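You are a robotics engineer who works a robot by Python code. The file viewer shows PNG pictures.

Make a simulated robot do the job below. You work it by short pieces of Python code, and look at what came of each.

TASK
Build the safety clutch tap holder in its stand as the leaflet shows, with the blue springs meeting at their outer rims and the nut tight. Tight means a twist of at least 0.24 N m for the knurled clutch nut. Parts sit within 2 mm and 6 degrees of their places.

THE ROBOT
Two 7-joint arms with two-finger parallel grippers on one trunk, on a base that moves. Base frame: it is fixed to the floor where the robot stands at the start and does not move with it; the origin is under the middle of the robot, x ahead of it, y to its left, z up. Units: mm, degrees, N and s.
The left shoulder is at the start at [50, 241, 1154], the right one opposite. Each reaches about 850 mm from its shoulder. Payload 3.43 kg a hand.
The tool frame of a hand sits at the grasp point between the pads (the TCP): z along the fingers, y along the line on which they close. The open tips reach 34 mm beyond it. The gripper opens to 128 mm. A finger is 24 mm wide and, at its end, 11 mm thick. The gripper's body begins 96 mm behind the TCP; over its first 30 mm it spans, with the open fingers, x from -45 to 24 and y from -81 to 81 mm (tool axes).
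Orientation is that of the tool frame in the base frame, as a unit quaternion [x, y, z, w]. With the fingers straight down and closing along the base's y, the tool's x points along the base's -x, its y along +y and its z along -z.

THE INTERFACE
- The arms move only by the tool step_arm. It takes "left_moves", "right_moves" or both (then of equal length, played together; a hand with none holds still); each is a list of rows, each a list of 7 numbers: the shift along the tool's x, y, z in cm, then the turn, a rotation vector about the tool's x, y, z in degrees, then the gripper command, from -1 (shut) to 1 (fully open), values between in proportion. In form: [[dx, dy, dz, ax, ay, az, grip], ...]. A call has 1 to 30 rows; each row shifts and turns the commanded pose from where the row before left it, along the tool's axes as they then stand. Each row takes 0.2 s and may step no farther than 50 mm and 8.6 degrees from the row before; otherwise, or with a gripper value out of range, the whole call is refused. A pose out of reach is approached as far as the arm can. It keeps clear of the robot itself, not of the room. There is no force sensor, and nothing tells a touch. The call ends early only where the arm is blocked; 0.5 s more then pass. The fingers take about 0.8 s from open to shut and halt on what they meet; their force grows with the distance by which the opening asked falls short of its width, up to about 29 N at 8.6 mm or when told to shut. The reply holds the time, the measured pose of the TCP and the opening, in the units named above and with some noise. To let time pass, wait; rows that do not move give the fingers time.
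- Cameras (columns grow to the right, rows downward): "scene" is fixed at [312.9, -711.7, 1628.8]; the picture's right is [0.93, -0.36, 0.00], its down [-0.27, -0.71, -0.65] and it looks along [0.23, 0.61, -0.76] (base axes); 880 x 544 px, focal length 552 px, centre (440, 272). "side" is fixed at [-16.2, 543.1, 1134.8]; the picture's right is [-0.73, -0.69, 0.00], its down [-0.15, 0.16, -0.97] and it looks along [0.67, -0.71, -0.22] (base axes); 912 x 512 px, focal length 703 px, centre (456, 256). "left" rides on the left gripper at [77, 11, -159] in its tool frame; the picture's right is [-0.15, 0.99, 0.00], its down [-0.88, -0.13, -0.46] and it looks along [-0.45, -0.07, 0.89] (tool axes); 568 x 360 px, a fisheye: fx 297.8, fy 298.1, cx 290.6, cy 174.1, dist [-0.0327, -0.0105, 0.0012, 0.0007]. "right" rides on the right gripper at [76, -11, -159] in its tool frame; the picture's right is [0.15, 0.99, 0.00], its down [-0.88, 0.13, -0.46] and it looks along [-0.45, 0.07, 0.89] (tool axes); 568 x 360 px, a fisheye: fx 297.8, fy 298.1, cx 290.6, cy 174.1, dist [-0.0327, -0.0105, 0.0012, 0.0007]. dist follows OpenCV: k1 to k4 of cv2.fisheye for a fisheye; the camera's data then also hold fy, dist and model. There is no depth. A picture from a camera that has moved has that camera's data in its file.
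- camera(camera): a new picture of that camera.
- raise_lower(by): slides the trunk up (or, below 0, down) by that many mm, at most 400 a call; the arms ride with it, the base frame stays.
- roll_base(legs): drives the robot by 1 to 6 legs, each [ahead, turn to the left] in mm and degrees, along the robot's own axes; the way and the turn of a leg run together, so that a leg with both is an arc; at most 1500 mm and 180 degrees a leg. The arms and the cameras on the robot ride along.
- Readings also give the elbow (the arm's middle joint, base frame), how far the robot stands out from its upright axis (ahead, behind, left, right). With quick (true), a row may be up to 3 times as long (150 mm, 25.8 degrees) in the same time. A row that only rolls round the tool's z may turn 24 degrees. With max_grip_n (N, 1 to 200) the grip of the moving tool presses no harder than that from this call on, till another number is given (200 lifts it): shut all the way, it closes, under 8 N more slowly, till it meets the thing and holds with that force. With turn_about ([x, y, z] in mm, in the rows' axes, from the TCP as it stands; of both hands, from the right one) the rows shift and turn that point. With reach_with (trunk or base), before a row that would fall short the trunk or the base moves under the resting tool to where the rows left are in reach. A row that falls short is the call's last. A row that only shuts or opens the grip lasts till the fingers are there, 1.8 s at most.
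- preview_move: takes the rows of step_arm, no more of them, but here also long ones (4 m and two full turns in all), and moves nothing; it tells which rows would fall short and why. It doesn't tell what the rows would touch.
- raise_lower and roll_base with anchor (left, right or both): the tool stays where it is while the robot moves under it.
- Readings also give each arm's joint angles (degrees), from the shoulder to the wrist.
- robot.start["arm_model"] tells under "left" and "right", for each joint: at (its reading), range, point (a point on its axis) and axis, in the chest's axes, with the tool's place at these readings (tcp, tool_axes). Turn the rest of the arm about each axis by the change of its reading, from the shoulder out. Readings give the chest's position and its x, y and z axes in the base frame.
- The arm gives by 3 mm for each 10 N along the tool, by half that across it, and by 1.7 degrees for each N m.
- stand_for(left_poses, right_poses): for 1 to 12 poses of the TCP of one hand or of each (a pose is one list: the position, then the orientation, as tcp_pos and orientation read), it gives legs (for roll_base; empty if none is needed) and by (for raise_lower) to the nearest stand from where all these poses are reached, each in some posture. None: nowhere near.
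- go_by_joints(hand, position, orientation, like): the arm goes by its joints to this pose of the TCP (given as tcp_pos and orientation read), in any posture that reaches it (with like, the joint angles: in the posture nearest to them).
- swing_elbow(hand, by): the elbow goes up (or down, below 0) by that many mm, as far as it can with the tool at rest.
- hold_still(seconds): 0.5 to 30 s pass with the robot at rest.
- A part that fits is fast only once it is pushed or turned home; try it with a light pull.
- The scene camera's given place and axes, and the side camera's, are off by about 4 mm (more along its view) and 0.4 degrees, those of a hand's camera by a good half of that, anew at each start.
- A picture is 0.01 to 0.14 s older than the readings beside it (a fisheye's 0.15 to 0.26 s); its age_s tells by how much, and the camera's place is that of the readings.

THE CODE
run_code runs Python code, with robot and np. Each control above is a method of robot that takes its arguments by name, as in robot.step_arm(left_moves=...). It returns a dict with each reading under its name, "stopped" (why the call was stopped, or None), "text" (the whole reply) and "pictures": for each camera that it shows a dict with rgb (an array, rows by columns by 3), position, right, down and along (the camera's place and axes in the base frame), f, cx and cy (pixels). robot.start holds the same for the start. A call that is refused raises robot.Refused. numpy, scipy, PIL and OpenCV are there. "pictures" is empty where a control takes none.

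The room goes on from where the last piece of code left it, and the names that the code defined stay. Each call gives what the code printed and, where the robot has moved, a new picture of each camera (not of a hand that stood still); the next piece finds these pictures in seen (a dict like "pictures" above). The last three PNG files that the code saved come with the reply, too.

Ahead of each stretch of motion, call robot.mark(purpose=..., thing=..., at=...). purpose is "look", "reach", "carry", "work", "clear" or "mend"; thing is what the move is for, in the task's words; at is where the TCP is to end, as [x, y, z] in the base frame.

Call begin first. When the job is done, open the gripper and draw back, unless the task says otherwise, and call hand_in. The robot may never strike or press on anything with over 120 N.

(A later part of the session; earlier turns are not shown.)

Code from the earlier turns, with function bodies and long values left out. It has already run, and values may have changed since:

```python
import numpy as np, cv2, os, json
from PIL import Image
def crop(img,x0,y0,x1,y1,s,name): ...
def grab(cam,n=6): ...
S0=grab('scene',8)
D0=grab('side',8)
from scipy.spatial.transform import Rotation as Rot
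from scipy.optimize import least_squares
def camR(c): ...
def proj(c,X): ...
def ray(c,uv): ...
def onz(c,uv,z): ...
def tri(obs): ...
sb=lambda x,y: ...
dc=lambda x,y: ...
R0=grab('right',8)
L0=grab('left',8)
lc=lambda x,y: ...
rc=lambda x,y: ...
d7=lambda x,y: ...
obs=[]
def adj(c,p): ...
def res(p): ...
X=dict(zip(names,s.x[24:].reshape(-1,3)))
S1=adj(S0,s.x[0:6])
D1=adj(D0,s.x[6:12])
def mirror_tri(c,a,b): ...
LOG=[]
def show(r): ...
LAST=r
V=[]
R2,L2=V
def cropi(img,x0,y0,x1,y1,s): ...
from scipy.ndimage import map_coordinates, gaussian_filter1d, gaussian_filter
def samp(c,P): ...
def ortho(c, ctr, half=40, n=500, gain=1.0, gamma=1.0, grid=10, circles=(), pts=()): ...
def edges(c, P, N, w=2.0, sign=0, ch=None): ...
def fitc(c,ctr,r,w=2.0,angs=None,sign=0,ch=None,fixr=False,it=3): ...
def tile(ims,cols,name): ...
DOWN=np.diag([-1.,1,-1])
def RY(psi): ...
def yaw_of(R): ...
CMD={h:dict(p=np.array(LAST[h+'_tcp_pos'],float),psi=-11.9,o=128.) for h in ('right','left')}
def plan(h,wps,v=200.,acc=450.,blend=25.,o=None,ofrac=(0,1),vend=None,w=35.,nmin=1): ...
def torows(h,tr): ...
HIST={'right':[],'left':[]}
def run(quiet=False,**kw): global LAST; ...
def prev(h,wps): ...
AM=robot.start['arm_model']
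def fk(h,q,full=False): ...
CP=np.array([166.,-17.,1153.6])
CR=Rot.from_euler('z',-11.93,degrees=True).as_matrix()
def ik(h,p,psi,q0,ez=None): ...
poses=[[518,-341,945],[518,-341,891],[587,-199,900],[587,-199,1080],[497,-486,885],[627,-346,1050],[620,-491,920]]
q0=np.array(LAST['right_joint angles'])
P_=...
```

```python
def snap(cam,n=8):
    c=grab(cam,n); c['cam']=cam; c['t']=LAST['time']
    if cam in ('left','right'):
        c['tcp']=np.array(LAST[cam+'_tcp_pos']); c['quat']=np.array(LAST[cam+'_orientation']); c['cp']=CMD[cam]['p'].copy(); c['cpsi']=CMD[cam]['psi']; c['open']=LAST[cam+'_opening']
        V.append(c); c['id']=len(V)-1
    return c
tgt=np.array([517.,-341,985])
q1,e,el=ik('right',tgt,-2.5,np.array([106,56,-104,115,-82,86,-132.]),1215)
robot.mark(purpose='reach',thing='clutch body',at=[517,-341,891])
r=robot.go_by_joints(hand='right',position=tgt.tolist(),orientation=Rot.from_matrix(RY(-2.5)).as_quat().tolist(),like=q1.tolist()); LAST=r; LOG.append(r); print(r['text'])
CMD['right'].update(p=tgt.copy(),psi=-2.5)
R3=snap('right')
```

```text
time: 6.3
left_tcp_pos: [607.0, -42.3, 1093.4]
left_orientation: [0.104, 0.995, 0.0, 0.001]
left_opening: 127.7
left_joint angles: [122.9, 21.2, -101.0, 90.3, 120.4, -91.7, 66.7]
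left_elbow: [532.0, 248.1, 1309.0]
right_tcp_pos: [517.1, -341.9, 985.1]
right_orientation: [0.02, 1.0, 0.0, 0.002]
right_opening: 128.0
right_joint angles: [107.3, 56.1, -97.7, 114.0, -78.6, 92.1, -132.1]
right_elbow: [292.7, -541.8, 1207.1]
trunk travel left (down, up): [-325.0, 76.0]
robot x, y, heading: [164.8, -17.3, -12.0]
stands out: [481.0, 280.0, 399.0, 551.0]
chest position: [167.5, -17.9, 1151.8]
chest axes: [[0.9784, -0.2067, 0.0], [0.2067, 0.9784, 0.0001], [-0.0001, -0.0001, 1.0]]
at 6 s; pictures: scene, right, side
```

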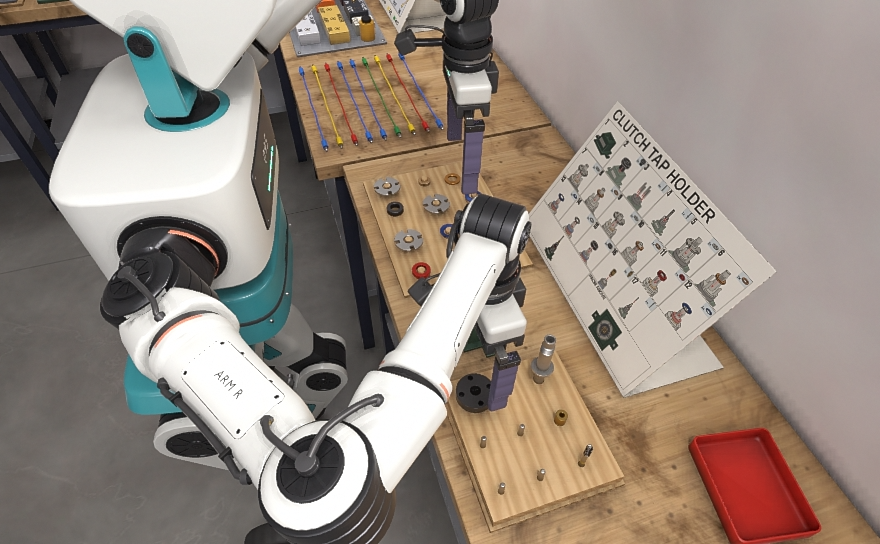

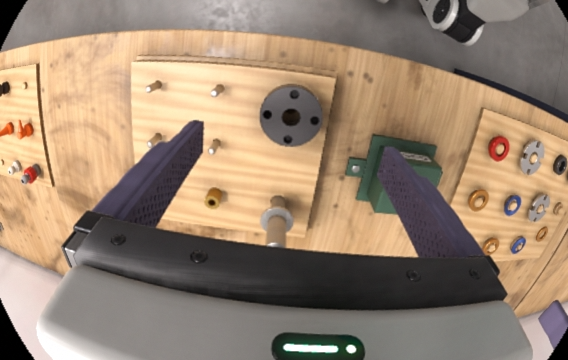

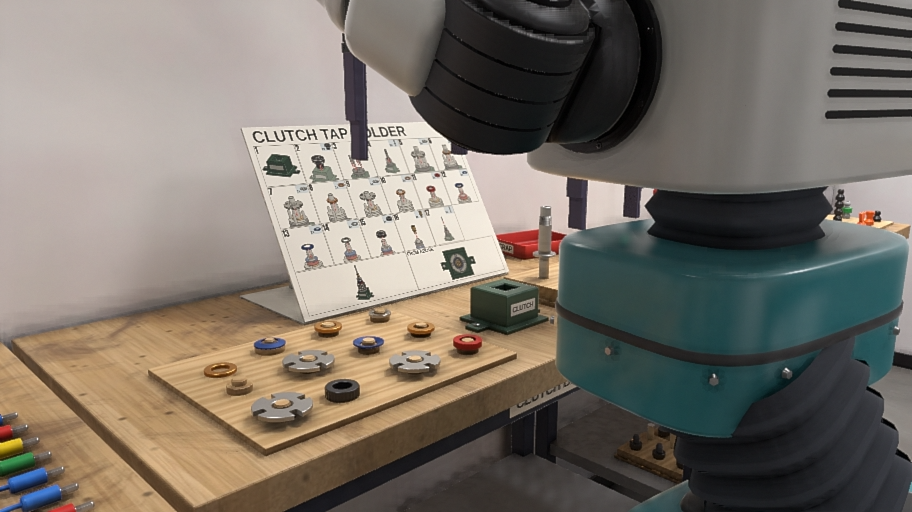

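```python
CMD['left'].update(p=np.array([606.8,-42.3,1093.1]),psi=-11.95)
robot.mark(purpose='reach',thing='clutch body',at=[517,-342,891])
run(right=plan('right',[[517.5,-341.5,914]],o=78,nmin=6),left=plan('left',[[531,29,985,-2.5]],o=72))
R4=snap('right'); L4=snap('left')
for c in V:
    Rt=Rot.from_quat(c['quat']).as_matrix(); print(c['cam'],(c['position']-c['tcp'])@Rt,Rot.from_matrix(Rt.T@camR(c)).as_rotvec(degrees=True))
```

```text
right t 8.0 cmd [ 517.5 -341.5  914. ] -2.5 err [ 0.3 -0.3 -1.2] ypr [-2.29 -0.23  0.  ] open 77.9 J [98.9, 56.4, -101.5, 115.7, -87.5, 84.1, -131.0] chest [166.7, -17.3, 1153.7]
left t 8.0 cmd [531.  29. 985.] -2.5 err [ 1.3  0.9 -0.7] ypr [-2.41 -0.11  0.  ] open 72.1 J [119.9, 36.0, -108.8, 122.8, 110.3, -77.4, 90.0] chest [166.7, -17.3, 1153.7]
right [  76.43  -13.64 -160.5 ] [-22.33 -19.3   80.06]
left [  77.8    12.69 -158.6 ] [-20.02 -23.22  96.27]
right [  76.43  -12.18 -160.41] [-22.26 -19.33  79.95]
right [  76.65  -11.69 -160.61] [-22.33 -19.28  79.95]
left [  77.17   12.46 -158.75] [-20.05 -23.13  96.47]
at 8 s; pictures: scene, right, left, side
```

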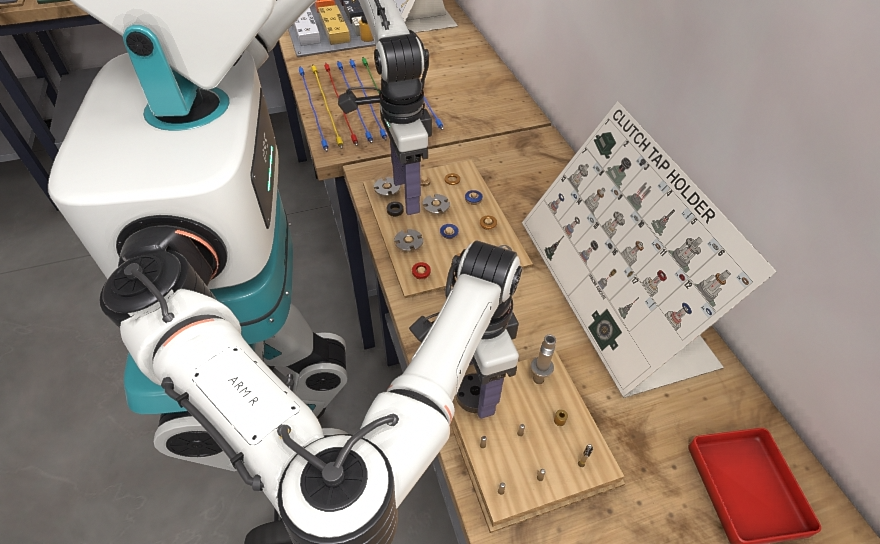

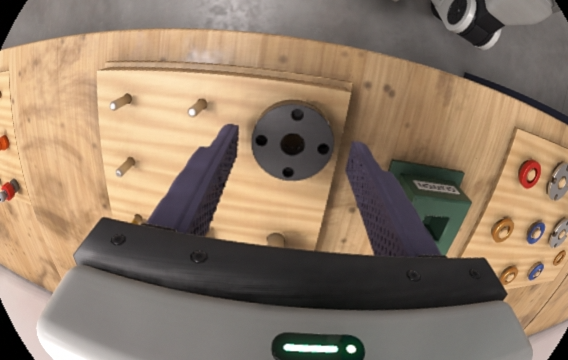

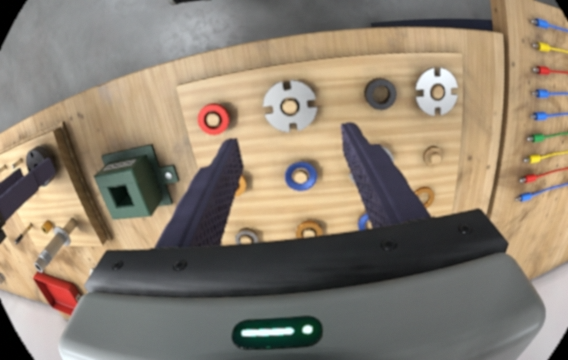

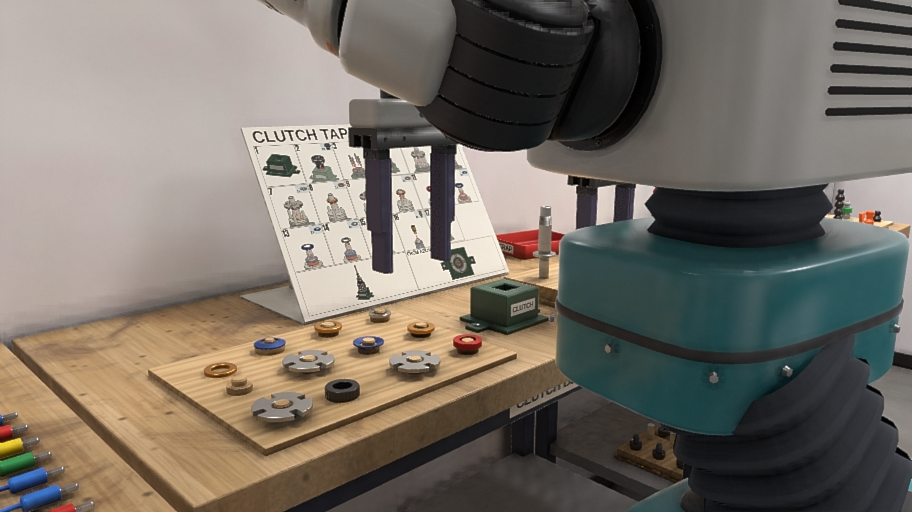

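```python
V.insert(0,L0); V.insert(0,R0)
for i,c in enumerate(V): c['id']=i
HE={}
for h in ('right','left'):
    cs=[c for c in V if c['cam']==h]
    t=np.mean([(c['position']-c['tcp'])@Rot.from_quat(c['quat']).as_matrix() for c in cs],0)
    Rm=Rot.from_matrix([Rot.from_quat(c['quat']).as_matrix().T@camR(c) for c in cs]).mean().as_matrix(); HE[h]=(t,Rm)
HE0=dict(HE)
def mk(c,p,R):
    q=dict(c); q['position']=np.array(p,float); q['right'],q['down'],q['along']=R.T; return q
def toolcam(c,he=None):
    t,Rm=he or HE[c['cam']]; return mk(c,t,Rm)
def overlay(c,box,s,P=(),lines=(),gamma=1.0,col=(0,255,0)):
    x0,y0,x1,y1=box; im=cropi(c['rgb'],x0,y0,x1,y1,s); im=(255*(im/255.)**gamma).astype(np.uint8).copy()
    f=lambda uv:(int(round(((uv[0]-x0+.5)*s-.5)*16)),int(round(((uv[1]-y0+.5)*s-.5)*16)))
    if len(P):
        for uv in proj(c,np.array(P)): cv2.circle(im,f(uv),18,col,-1,cv2.LINE_AA,4)
    for a,b in lines:
        for t in np.linspace(0,1,max(3,int(np.linalg.norm(np.array(a)-b)/1.5))): cv2.circle(im,f(proj(c,np.array(a)*(1-t)+np.array(b)*t)),12,col,-1,cv2.LINE_AA,4)
    return im
def fingl(o):
    L=[]
    for sg in (-1,1):
        y=sg*o/2; L+=[((12,y,34),(-12,y,34)),((12,y,34),(12,y,-30)),((-12,y,34),(-12,y,-30)),((12,y,34),(12,y+sg*11,34))]
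    return L
a=overlay(toolcam(R4),(190,100,400,210),7,lines=fingl(77.9),gamma=.7); b=overlay(toolcam(L4),(190,100,400,210),7,lines=fingl(72.1),gamma=.7)
tile([a,b],1,'a.png')
```

```text
at 8 s; pictures: a.png
```

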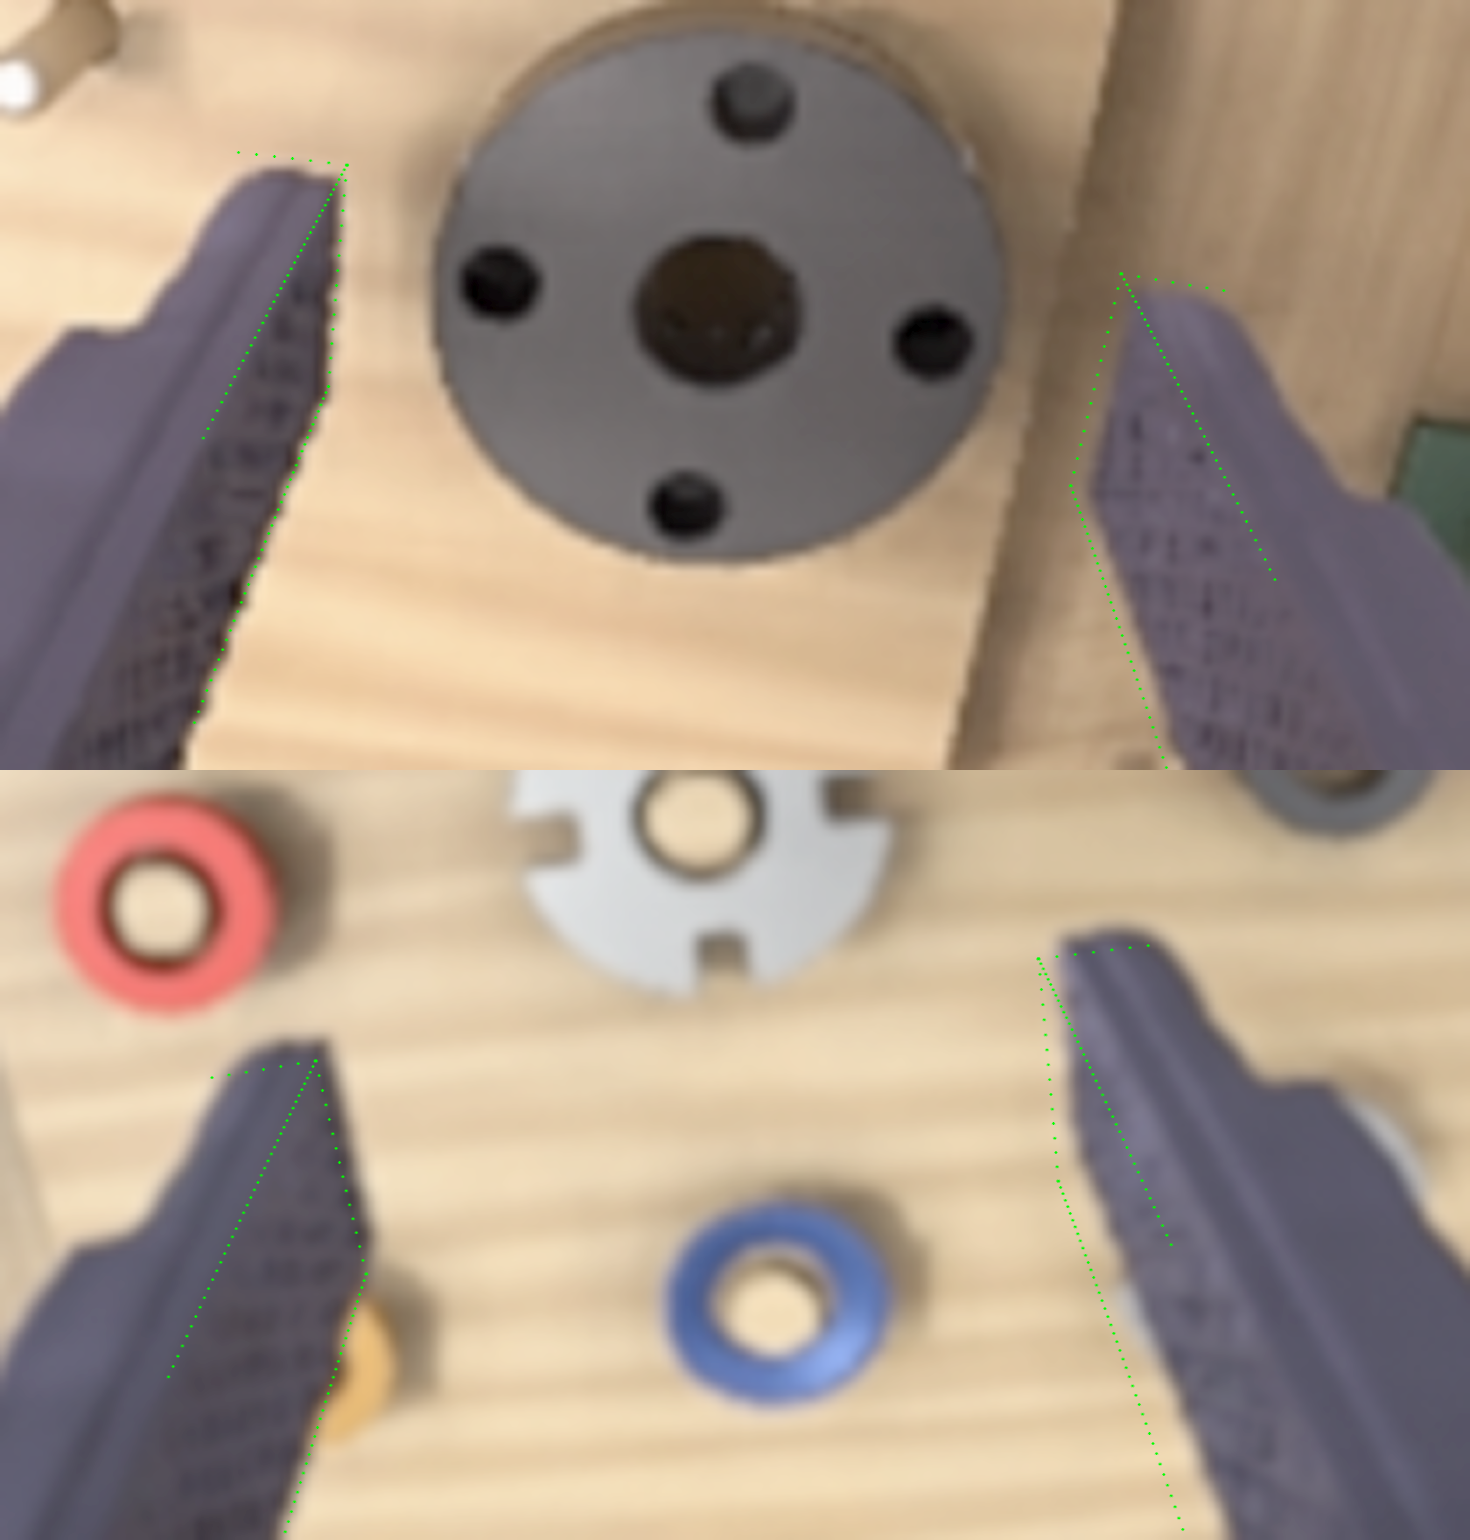

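```python
S0['cam']='scene'; D0['cam']='side'
FIX={'scene':S1,'side':D1}
VP={}   # refined tool poses per view id
def toolpose0(c):
    Rt=Rot.from_quat(c['quat']).as_matrix(); t0,Rm0=HE0[c['cam']]
    Rc=camR(c)@Rm0.T; Ra=Rot.from_matrix([Rt,Rc]).mean(weights=[.4,.6]).as_matrix()
    return (c['tcp']+c['position']-Ra@t0)/2,Ra
def cal(c):
    if c['cam'] in FIX: f=FIX[c['cam']]; return mk(c,f['position'],camR(f))
    p,R=VP.get(c['id']) or toolpose0(c); t,Rm=HE[c['cam']]; return mk(c,p+R@t,R@Rm)
# finger edges in the tool frame
def fingedges(c):
    tc=toolcam(c); o=c['open']; out=[]
    for sg in (-1,1):
        y=sg*o/2
        P=np.array([[x,y,34] for x in np.linspace(-7,6,8)]); t,g=edges(tc,P,np.tile([0,-sg,0.],(len(P),1)),3.5,1)
        out+=[('tip',sg,o,proj(tc,p+[0,-sg*tt,0])) for p,tt,gg in zip(P,t,g) if gg>15]
        P=np.array([[-12,y,z] for z in np.linspace(-15,27,10)]); t,g=edges(tc,P,np.tile([0,-sg,0.],(len(P),1)),3.5,1)
        out+=[('far',sg,o,proj(tc,p+[0,-sg*tt,0])) for p,tt,gg in zip(P,t,g) if gg>15]
        P=np.array([[12,y+sg*d,34] for d in np.linspace(4,7,4)]); t,g=edges(tc,P,np.tile([1.,0,0],(len(P),1)),3.5,1)
        out+=[('near',sg,o,proj(tc,p+[tt,0,0])) for p,tt,gg in zip(P,t,g) if gg>15]
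    return out
FE={h:sum([fingedges(c) for c in V if c['cam']==h],[]) for h in ('right','left')}
print({h:len(FE[h]) for h in FE})
OB=[] # (view, name, uv, sigma)
def addc(c,name,r,w=3.,sig=.15,ims=None,**kw):
    cc=cal(c); ctr,rr,e,E=fitc(cc,X[name],r,w,**kw); uv=proj(cc,ctr)
    OB[:]=[o for o in OB if not(o[0] is c and o[1]==name)]; OB.append((c,name,uv,sig))
    if ims is not None:
        im=ortho(cc,X[name],max(8,r*1.9),160,grid=0,gamma=.7,pts=E[:,:2]); cv2.putText(im,'%s %s %.1f'%(name,c.get('id',c['cam'][:2]),rr),(2,12),0,.4,(0,255,0),1); ims.append(im)
    return ctr,rr,e
ims=[]
for c in (R0,R2,R3,R4,S0):
    ctr,rr,e=addc(c,'body',8.3,4.5,ims=ims,sign=1); d=ctr-X['body']
    for k in ('h1','h2','h3','h4'):
        keep=X[k].copy(); X[k]=keep+d; addc(c,k,4.0,2,ims=ims,sign=1); X[k]=keep
for c,ks in ((L0,'red plateC plateB brC'),(L2,'red plateC plateB brC brB'),(L4,'red plateC plateA'),(R2,'red plateC brC'),(R3,'red plateC brC plateB'),(R4,'red brC'),(S0,'red plateC plateB plateA brB brC')):
    for k in ks.split(): addc(c,k,7.0,4.,ims=ims,sign=-1,ch=(0,1,0),sig=.25)
tile(ims,10,'a.png')
```

```text
Traceback (most recent call last):
  File "code16", line 24, in <module>
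    FE={h:sum([fingedges(c) for c in V if c['cam']==h],[]) for h in ('right','left')}
               ~~~~~~~~~^^^
  File "code16", line 14, in fingedges
    tc=toolcam(c); o=c['open']; out=[]
                     ~^^^^^^^^
KeyError: 'open'
at 8 s; pictures: none, as the robot has not moved
```

```python
for c in V: c.setdefault('open',128.0 if c['cam']=='right' else 127.7)
FE={h:sum([fingedges(c) for c in V if c['cam']==h],[]) for h in ('right','left')}
print({h:len(FE[h]) for h in FE})
OB=[] # (view, name, uv, sigma)
def addc(c,name,r,w=3.,sig=.15,ims=None,**kw):
    cc=cal(c); ctr,rr,e,E=fitc(cc,X[name],r,w,**kw); uv=proj(cc,ctr)
    OB[:]=[o for o in OB if not(o[0] is c and o[1]==name)]; OB.append((c,name,uv,sig))
    if ims is not None:
        im=ortho(cc,X[name],max(8,r*1.9),160,grid=0,gamma=.7,pts=E[:,:2]); cv2.putText(im,'%s %s %.1f'%(name,c.get('id',c['cam'][:2]),rr),(2,12),0,.4,(0,255,0),1); ims.append(im)
    return ctr,rr,e
ims=[]
for c in (R0,R2,R3,R4,S0):
    ctr,rr,e=addc(c,'body',8.3,4.5,ims=ims,sign=1); d=ctr-X['body']
    for k in ('h1','h2','h3','h4'):
        keep=X[k].copy(); X[k]=keep+d; addc(c,k,4.0,2,ims=ims,sign=1); X[k]=keep
for c,ks in ((L0,'red plateC plateB brC'),(L2,'red plateC plateB brC brB'),(L4,'red plateC plateA'),(R2,'red plateC brC'),(R3,'red plateC brC plateB'),(R4,'red brC'),(S0,'red plateC plateB plateA brB brC')):
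    for k in ks.split(): addc(c,k,7.0,4.,ims=ims,sign=-1,ch=(0,1,0),sig=.25)
tile(ims,10,'a.png')
```

```text
{'right': 136, 'left': 115}
at 8 s; pictures: a.png
```

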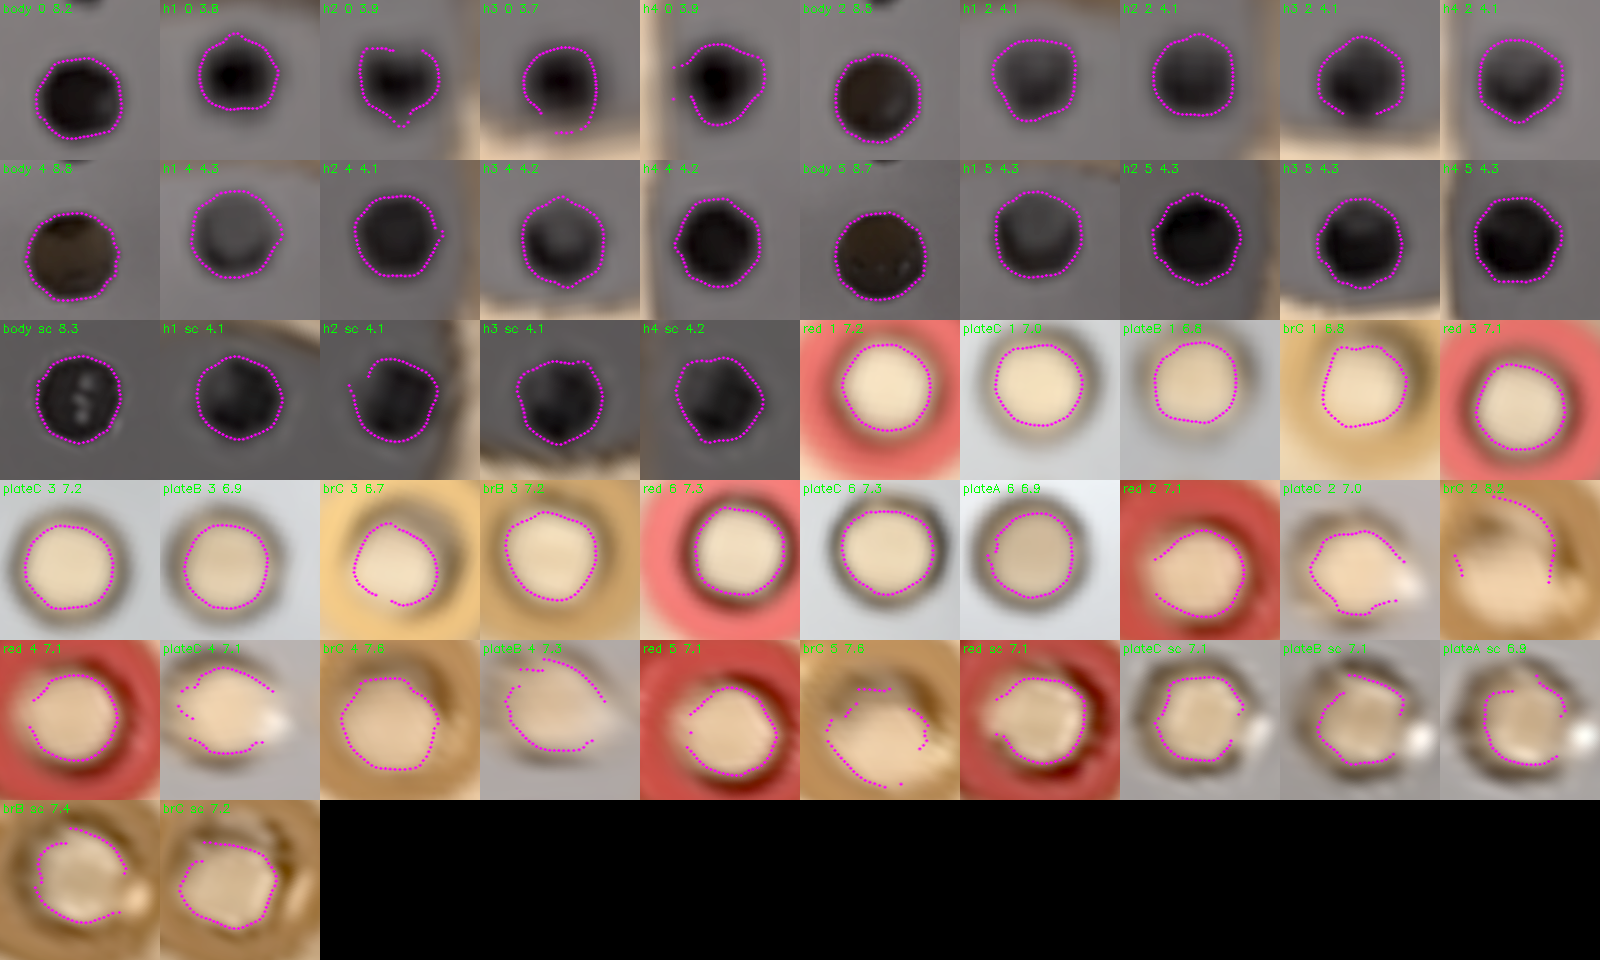

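```python
OB[:]=[o for o in OB if not(o[0]['cam']=='right' and o[1] in('brC','plateB'))]
def fitsq(c,ctr,half,psi,w=2.5,sides=(0,1,2,3),frac=.75,sign=0,fix=False):
    ctr=np.array(ctr,float)
    for it in range(3):
        E=[];K=[]
        for k in sides:
            a=np.radians(psi+90*k); n=np.array([np.cos(a),np.sin(a),0]); t=np.array([-n[1],n[0],0])
            P=ctr+half*n+np.linspace(-frac,frac,16)[:,None]*half*t; tt,g=edges(c,P,np.tile(n,(16,1)),w if it==0 else 1.2,sign)
            for p,x,gg in zip(P,tt,g):
                if gg>2: E.append(p+x*n); K.append(k)
        E=np.array(E);K=np.array(K)
        def f(p):
            a=np.radians(p[3]+90*K); return (E[:,0]-p[0])*np.cos(a)+(E[:,1]-p[1])*np.sin(a)-(half if fix else p[2])
        s=least_squares(f,[ctr[0],ctr[1],half,psi],loss='cauchy',f_scale=.25); ctr[:2]=s.x[:2]; psi=s.x[3]
        if not fix: half=s.x[2]
    return ctr,half,psi,E
ims=[]
for c in (S0,L2,L4,D0):
    cc=cal(c); ctr,hf,ps,E=fitsq(cc,X['standhole']+[.5,0,0],15,-2.5,3.5,sign=1); print(c['cam'],ctr,hf,ps)
    OB.append((c,'standhole',proj(cc,ctr),.2)); ims.append(ortho(cc,X['standhole'],25,320,gamma=.7,pts=E[:,:2]))
def blob(c,P,rad=4.5):
    # bright pin top: centroid of the blue channel above a threshold
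    n=61; a=np.linspace(-rad*1.6,rad*1.6,n); G=np.stack([P[0]+a[:,None]+0*a[None,:],P[1]+a[None,:]+0*a[:,None],np.full((n,n),P[2])],-1)
    I=samp(c,G); b=I[...,2]-.6*I[...,0]; th=(np.median(b)+b.max())/2; w=np.clip((b-th)/(b.max()-th)*3,0,1)
    return (G*w[...,None]).sum((0,1))/w.sum()
for c,ks in ((R0,'pin1 pin2'),(R2,'pin1 pin2 pin3 pin4'),(R3,'pin1 pin2 pin3'),(R4,'pin1 pin3 pin4')):
    for k in ks.split():
        cc=cal(c); p=blob(cc,X[k]+[1.5,0,0]); OB.append((c,k,proj(cc,p),.4)); ims.append(ortho(cc,X[k],10,320,gamma=1.2,pts=[p[:2]]))
tile(ims,5,'a.png')
for cn,k,uv in obs:
    c={'S':S0,'D':D0,'L':L0,'R':R0}[cn]
    if not any(o[0] is c and o[1]==k for o in OB): OB.append((c,k,np.array(uv),.5))
FP={'right':np.array([0,11.5,-11.5]),'left':np.array([0,11.5,-11.5])}
def BA(verbose=True,sp=.4,sr=.07):
    global FIX
    names=sorted(set(o[1] for o in OB)); ni={k:i for i,k in enumerate(names)}
    vs=[c for c in V if any(o[0] is c for o in OB)]; vi={c['id']:i for i,c in enumerate(vs)}; T0=[toolpose0(c) for c in vs]
    grp={}
    for o in OB: grp.setdefault(id(o[0]),[]).append(o)
    grp=[(g[0][0],np.array([ni[o[1]] for o in g]),np.array([o[2] for o in g]),np.array([o[3] for o in g])) for g in grp.values()]
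    FEa={h:(np.array([{'tip':0,'far':1,'near':2}[e[0]] for e in FE[h]]),np.array([e[1] for e in FE[h]]),np.array([e[2] for e in FE[h]]),ray(mk(V[0] if h=='right' else V[1],np.zeros(3),np.eye(3)),np.array([e[3] for e in FE[h]]))) for h in FE}
    nv=len(vs); o0=26+6*nv
    def unpack(p):
        fx={'scene':adj(S0,p[0:6]),'side':adj(D0,p[6:12])}
        he={h:(HE0[h][0]+p[12+6*i:15+6*i],Rot.from_rotvec(np.radians(p[15+6*i:18+6*i])).as_matrix()@HE0[h][1]) for i,h in enumerate(('right','left'))}
        vp={c['id']:(T0[i][0]+p[26+6*i:29+6*i],Rot.from_rotvec(np.radians(p[29+6*i:32+6*i])).as_matrix()@T0[i][1]) for i,c in enumerate(vs)}
        return fx,he,vp,p[o0:].reshape(-1,3)
    def f(p):
        fx,he,vp,XX=unpack(p); r=[]
        for c,ii,uv,sg in grp:
            if c['cam'] in fx: cc=fx[c['cam']]
            else: P,R=vp[c['id']]; t,Rm=he[c['cam']]; cc=mk(c,P+R@t,R@Rm)
            r.append(((proj(cc,XX[ii])-uv)/sg[:,None]).ravel())
        dl,hw=p[24],12+p[25]
        for h in FEa:
            ty,sg,o,d=FEa[h]; t,Rm=he[h]; d=d@Rm.T
            Pz=t+d*((34-t[2])/d[:,2])[:,None]; Px=t+d*((-hw-t[0])/d[:,0])[:,None]
            e=np.where(ty==0,Pz[:,1]-sg*(o/2+dl),np.where(ty==1,Px[:,1]-sg*(o/2+dl),Pz[:,0]-hw)); r.append(e/.5)
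        pr=np.r_[[4,4,4,.3,.3,.3]*2,[2,2,2,.25,.25,.25]*2,.5,.5,[sp,sp,sp,sr,sr,sr]*nv]
        return np.concatenate(r+[p[:o0]/pr])
    p0=np.r_[np.zeros(o0),np.array([X[k] for k in names]).ravel()]
    s=least_squares(f,p0,loss='soft_l1',f_scale=2,x_scale='jac'); fx,he,vp,XX=unpack(s.x)
    FIX=fx; HE.update(he); VP.update(vp); X.update({k:XX[i].copy() for k,i in ni.items()})
    if verbose:
        print(s.x[:24].reshape(4,6),s.x[24:26]); print({h:HE[h][0] for h in HE})
        for i,c in enumerate(vs):
            e=[np.linalg.norm(proj(cal(c),X[o[1]])-o[2]) for o in OB if o[0] is c]
            print(c['id'],c['cam'],s.x[26+6*i:32+6*i],'n',len(e),'rms %.2f max %.2f'%(np.sqrt(np.mean(np.square(e))),max(e)),VP[c['id']][0]-c.get('cp',c['tcp']),yaw_of(VP[c['id']][1]))
    return s
s=BA()
for k in sorted(X): print(k,X[k])
```

```text
scene [ 585.81 -200.64  868.06] 14.68887261219273 -2.571813087236791
left [ 586.55 -197.91  868.06] 15.366994373214803 -2.3649746862366916
left [ 585.18 -120.15  868.06] 13.904292090293488 -2.574276150115277
side [ 586.5  -198.54  868.06] 15.793177096736905 0.7113148929718731
[[ 8.23  2.84  1.85 -0.38 -0.05  0.34]
 [ 2.58 -1.95 -3.57  0.05  0.23 -0.05]
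 [ 0.1  -0.43  2.13  0.01  0.    0.16]
 [-1.28 -1.56 -2.89  0.09 -0.08 -0.15]] [ 0.65 -0.33]
{'right': array([  76.7 ,  -12.96, -158.25]), 'left': array([  76.73,   11.64, -161.14])}
0 right [ 0.02 -0.37 -0.02 -0.06  0.01 -0.01] n 10 rms 0.37 max 0.94 [-0.16 -0.4  -0.22] [ 0.    0.03 -0.06]
1 left [ 0.22 -0.04  0.06 -0.   -0.03  0.  ] n 10 rms 0.25 max 0.66 [-0.24  0.54 -0.32] [ 0.07 -0.08 -0.02]
2 right [-0.25  0.11  0.12 -0.02  0.02  0.02] n 11 rms 0.17 max 0.28 [-0.27 -0.45  0.19] [-11.84   0.     0.  ]
3 left [-0.28  0.68 -0.23  0.12  0.04  0.03] n 6 rms 0.29 max 0.51 [-0.24  0.42 -0.06] [-11.83   0.08   0.09]
4 right [-0.05  0.59 -0.44  0.13 -0.   -0.38] n 10 rms 0.27 max 0.62 [ 0.14 -0.17 -0.32] [-2.67 -0.23  0.1 ]
5 right [ 0.15 -0.66 -0.33 -0.03 -0.    0.04] n 9 rms 0.16 max 0.36 [ 0.45 -0.51 -1.41] [-2.23 -0.24 -0.01]
6 left [ 0.1  -0.25  2.58 -0.53 -0.04  0.02] n 4 rms 23.16 max 46.31 [1.75 0.31 2.1 ] [-2.42 -0.14 -0.48]
b1a [497.86 242.37 823.98]
b1c [484.19 -95.78 823.47]
b1d [754.95 233.29 823.67]
b2a [ 480.46 -301.4   843.37]
b2b [ 471.81 -521.02  842.88]
blueFar [706.18 104.74 838.82]
blueNear [617.98  23.09 838.47]
body [ 518.6  -342.9   870.64]
brA [687.05 181.23 829.31]
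brB [703.26  19.95 838.59]
brC [614.46 -61.59 839.52]
collet [ 625.87 -422.66  864.3 ]
h1 [ 495.97 -341.9   870.96]
h2 [ 519.51 -320.3   870.82]
h3 [ 540.99 -343.92  871.25]
h4 [ 517.77 -365.45  870.65]
nut [535.62 126.87 837.84]
peg [625.56 193.09 836.92]
pin1 [ 500.46 -417.88  869.87]
pin2 [ 560.43 -420.4   870.04]
pin3 [ 497.57 -487.88  870.47]
pin4 [ 557.59 -490.33  869.46]
plateA [539.62 196.69 840.45]
plateB [621.61 108.21 839.52]
plateC [532.98  26.8  839.78]
red [529.68 -58.4  841.1 ]
screw [ 587.32 -257.77  824.07]
screw2 [ 588.65 -143.14  825.69]
spindle [ 629.05 -346.96  959.79]
standhole [ 588.82 -200.68  865.79]
tap [ 623.09 -492.36  904.24]
washer [699.81 -65.26 839.02]
at 8 s; pictures: a.png
```

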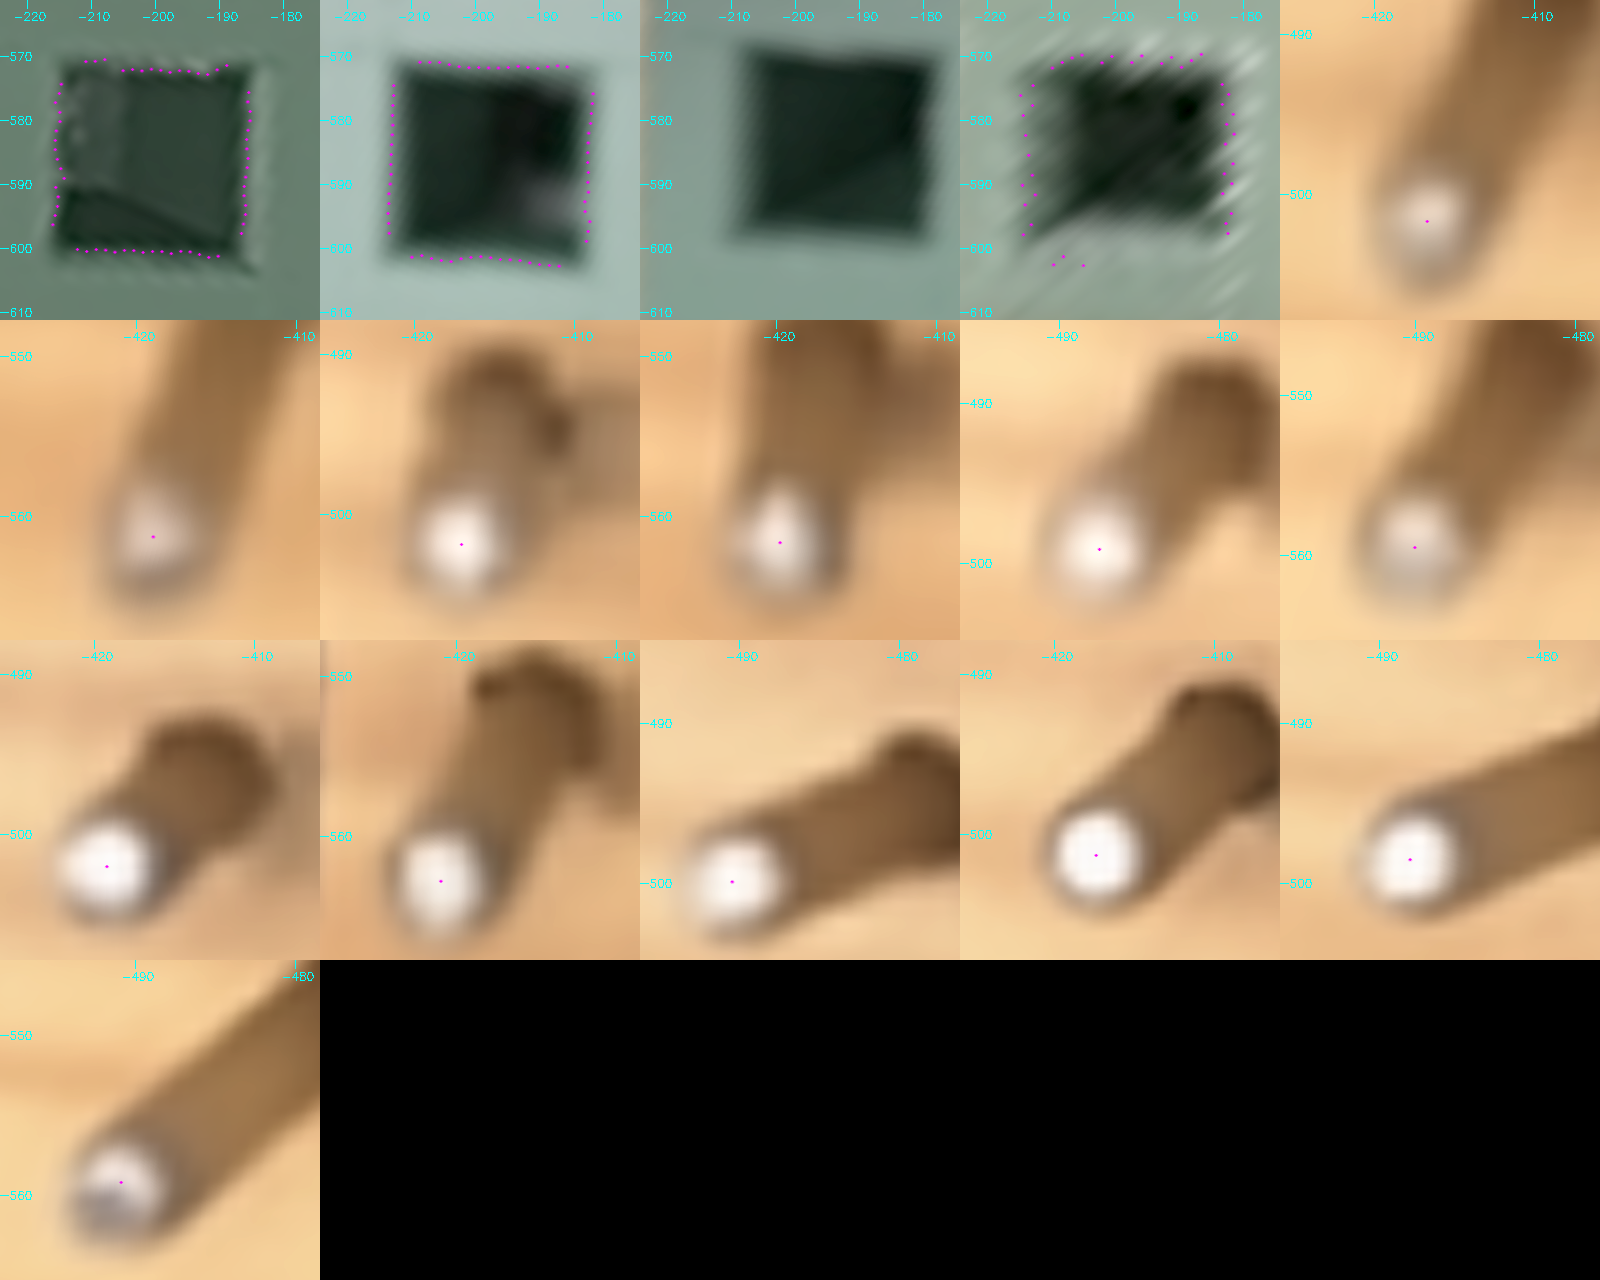

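```python
OB[:]=[o for o in OB if not((o[0] is L4 or o[0] is D0) and o[1]=='standhole') and not(o[0]['cam']=='right' and o[1]=='plateC')]
OB.append((D0,'standhole',np.array(d7(322,645)),.4))
s=BA(False)
cc=cal(L4); ctr,hf,ps,E=fitsq(cc,X['standhole']+[-1.5,2,0],15,-2.5,3,sign=1,fix=True); print(ctr,ps); OB.append((L4,'standhole',proj(cc,ctr),.2))
ims=[ortho(cc,X['standhole'],25,320,gamma=.7,pts=E[:,:2])]
# bench knots as extra tie points
ims=[ortho(cal(c),[500,-230,820.5],110,530,gamma=1) for c in (S0,R0,R2,R3,R4,L4)]
tile(ims,3,'a.png')
s=BA()
for k in sorted(X): print(k,X[k])
```

```text
[ 588.33 -200.45  866.04] -0.3914462519659365
[[ 8.59  2.49  1.75 -0.35 -0.05  0.41]
 [ 1.58  0.16 -5.27 -0.06  0.18 -0.05]
 [-0.   -0.64  2.14 -0.02  0.03  0.09]
 [-1.78 -2.39 -3.08 -0.13  0.06 -0.2 ]] [ 0.62 -0.36]
{'right': array([  76.6 ,  -13.17, -158.24]), 'left': array([  76.24,   10.82, -161.34])}
0 right [ 0.03 -0.41  0.   -0.06  0.   -0.01] n 10 rms 0.36 max 0.87 [-0.15 -0.45 -0.2 ] [ 0.    0.02 -0.06]
1 left [ 0.23  0.06  0.11  0.   -0.04  0.01] n 10 rms 0.27 max 0.64 [-0.23  0.64 -0.28] [ 0.08 -0.1  -0.01]
2 right [-0.24  0.12  0.18 -0.01  0.01  0.03] n 10 rms 0.18 max 0.27 [-0.25 -0.44  0.25] [-11.83   0.     0.01]
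3 left [-0.32  0.78  0.18  0.08  0.04  0.01] n 6 rms 0.15 max 0.25 [-0.28  0.52  0.34] [-11.85   0.07   0.04]
4 right [-0.1   0.74 -0.41  0.13  0.   -0.31] n 9 rms 0.29 max 0.60 [ 0.09 -0.03 -0.29] [-2.6  -0.23  0.1 ]
5 right [ 0.08 -0.45 -0.3  -0.05  0.    0.07] n 9 rms 0.14 max 0.30 [ 0.38 -0.29 -1.37] [-2.2  -0.24 -0.03]
6 left [ 0.24 -0.77  0.22 -0.06 -0.02  0.01] n 4 rms 0.10 max 0.15 [ 1.89 -0.21 -0.26] [-2.43 -0.1  -0.01]
b1a [497.5  243.79 823.2 ]
b1c [483.91 -94.78 823.09]
b1d [754.63 234.71 823.17]
b2a [ 480.45 -301.15  843.28]
b2b [ 471.85 -520.96  843.24]
blueFar [706.01 105.98 838.4 ]
blueNear [617.73  24.21 838.04]
body [ 518.51 -342.72  870.7 ]
brA [686.78 182.57 828.78]
brB [703.12  20.91 838.23]
brC [614.22 -60.68 838.96]
collet [ 625.9  -422.37  864.61]
h1 [ 495.88 -341.75  871.03]
h2 [ 519.39 -320.12  870.88]
h3 [ 540.9  -343.69  871.28]
h4 [ 517.72 -365.26  870.7 ]
nut [535.38 128.06 837.2 ]
peg [625.32 194.42 836.31]
pin1 [ 500.48 -417.69  869.99]
pin2 [ 560.41 -420.1   870.2 ]
pin3 [ 497.69 -487.66  870.63]
pin4 [ 557.63 -490.    869.66]
plateA [539.39 197.97 839.73]
plateB [621.38 109.41 838.97]
plateC [532.55  27.85 839.15]
red [529.33 -57.18 840.27]
screw [ 587.11 -257.51  824.17]
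screw2 [ 588.84 -142.64  825.36]
spindle [ 629.09 -346.62  960.  ]
standhole [ 588.38 -200.76  865.96]
tap [ 623.09 -492.15  904.72]
washer [699.78 -64.33 838.81]
at 8 s; pictures: a.png
```

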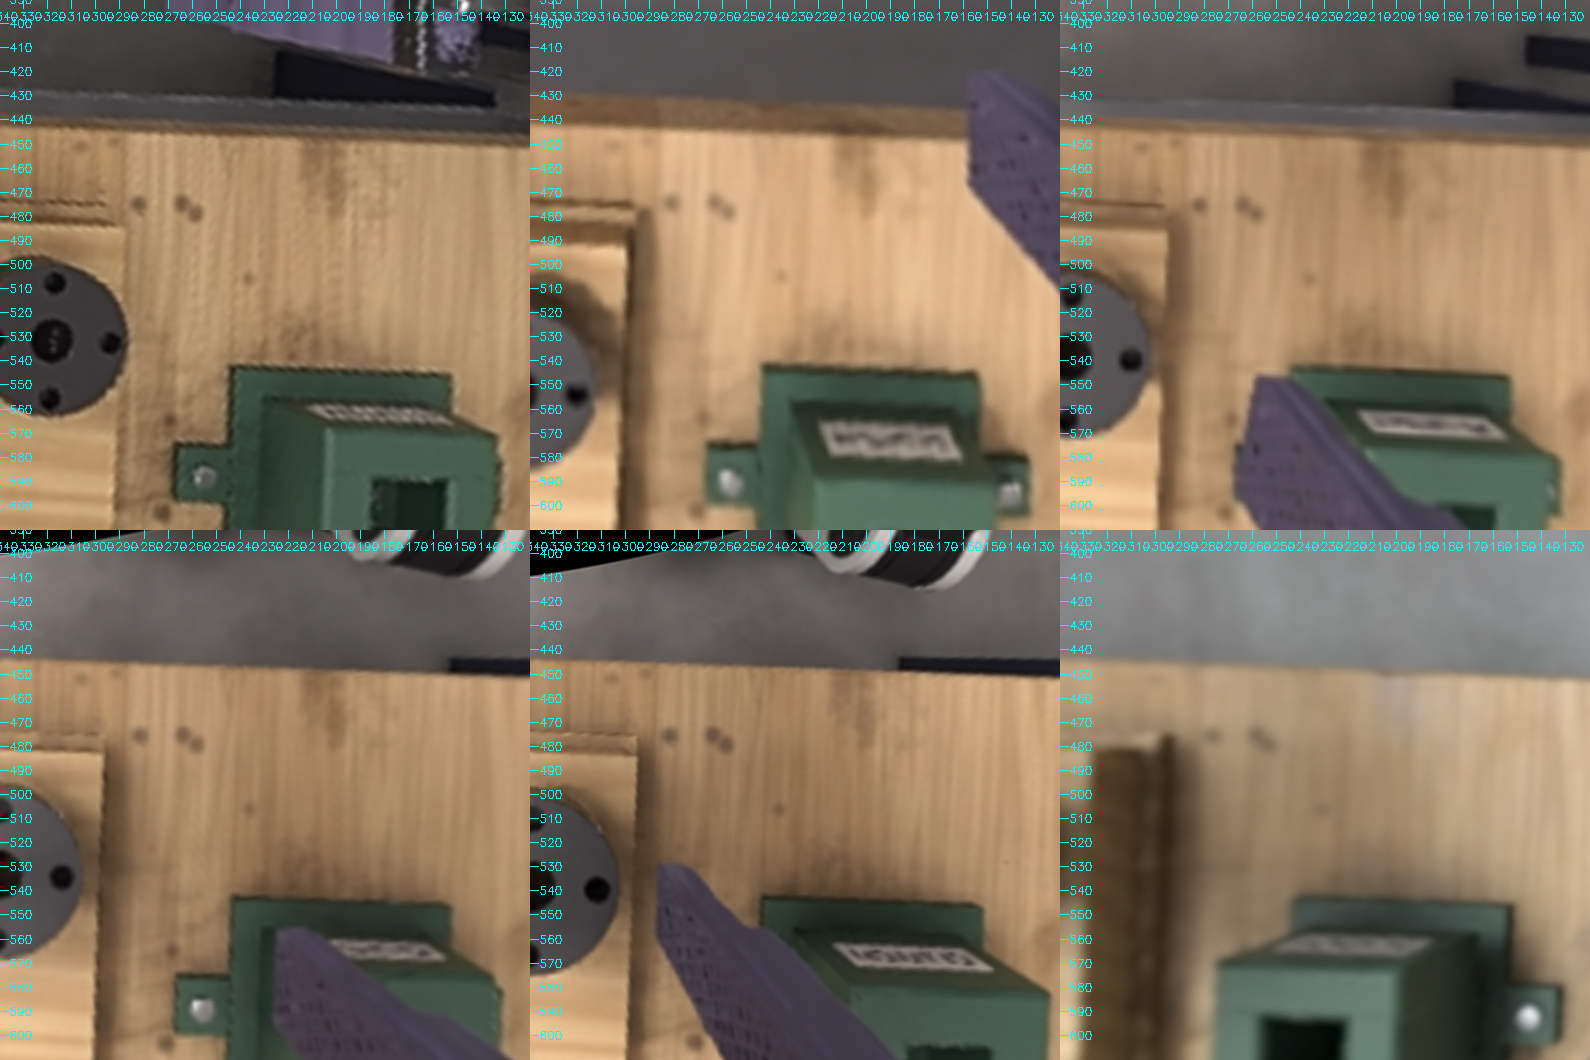

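```python
def knot(c,P,rad=3.0,srch=2.0):
    P=np.array(P,float); n=81; a=np.linspace(-10,10,n)
    G=np.stack([P[0]+a[:,None]+0*a[None,:],P[1]+a[None,:]+0*a[:,None],np.full((n,n),P[2])],-1)
    uv=proj(c,G); H_,W_=c['rgb'].shape[:2]
    if uv.min()<2 or uv[...,0].max()>W_-3 or uv[...,1].max()>H_-3: return None
    I=samp(c,G); r_=I[...,0]
    if (I[...,0]<I[...,2]+12)[12:-12,12:-12].mean()>0.002: return None
    g=np.log(r_+1); d=gaussian_filter(g,rad*4*1.3)-gaussian_filter(g,rad*4*.4)
    m=np.hypot(a[:,None],a[None,:])<=srch; j=np.unravel_index(np.where(m,d,-9).argmax(),d.shape)
    if np.hypot(a[j[0]],a[j[1]])>srch-.3 or d[j]<.02: return None
    sub=lambda y:(y[0]-y[2])/(2*(y[0]-2*y[1]+y[2]))
    return np.array([P[0]+a[j[0]]+.25*sub(d[j[0]-1:j[0]+2,j[1]]),P[1]+a[j[1]]+.25*sub(d[j[0],j[1]-1:j[1]+2]),P[2]])
Image.fromarray(ortho(cal(S0),[640,-150,820],220,1320,grid=20)).save('a.png')
Image.fromarray(ortho(cal(L2),[640,-150,820],220,1320,grid=20)).save('b.png')
```

```text
at 8 s; pictures: a.png, b.png
```

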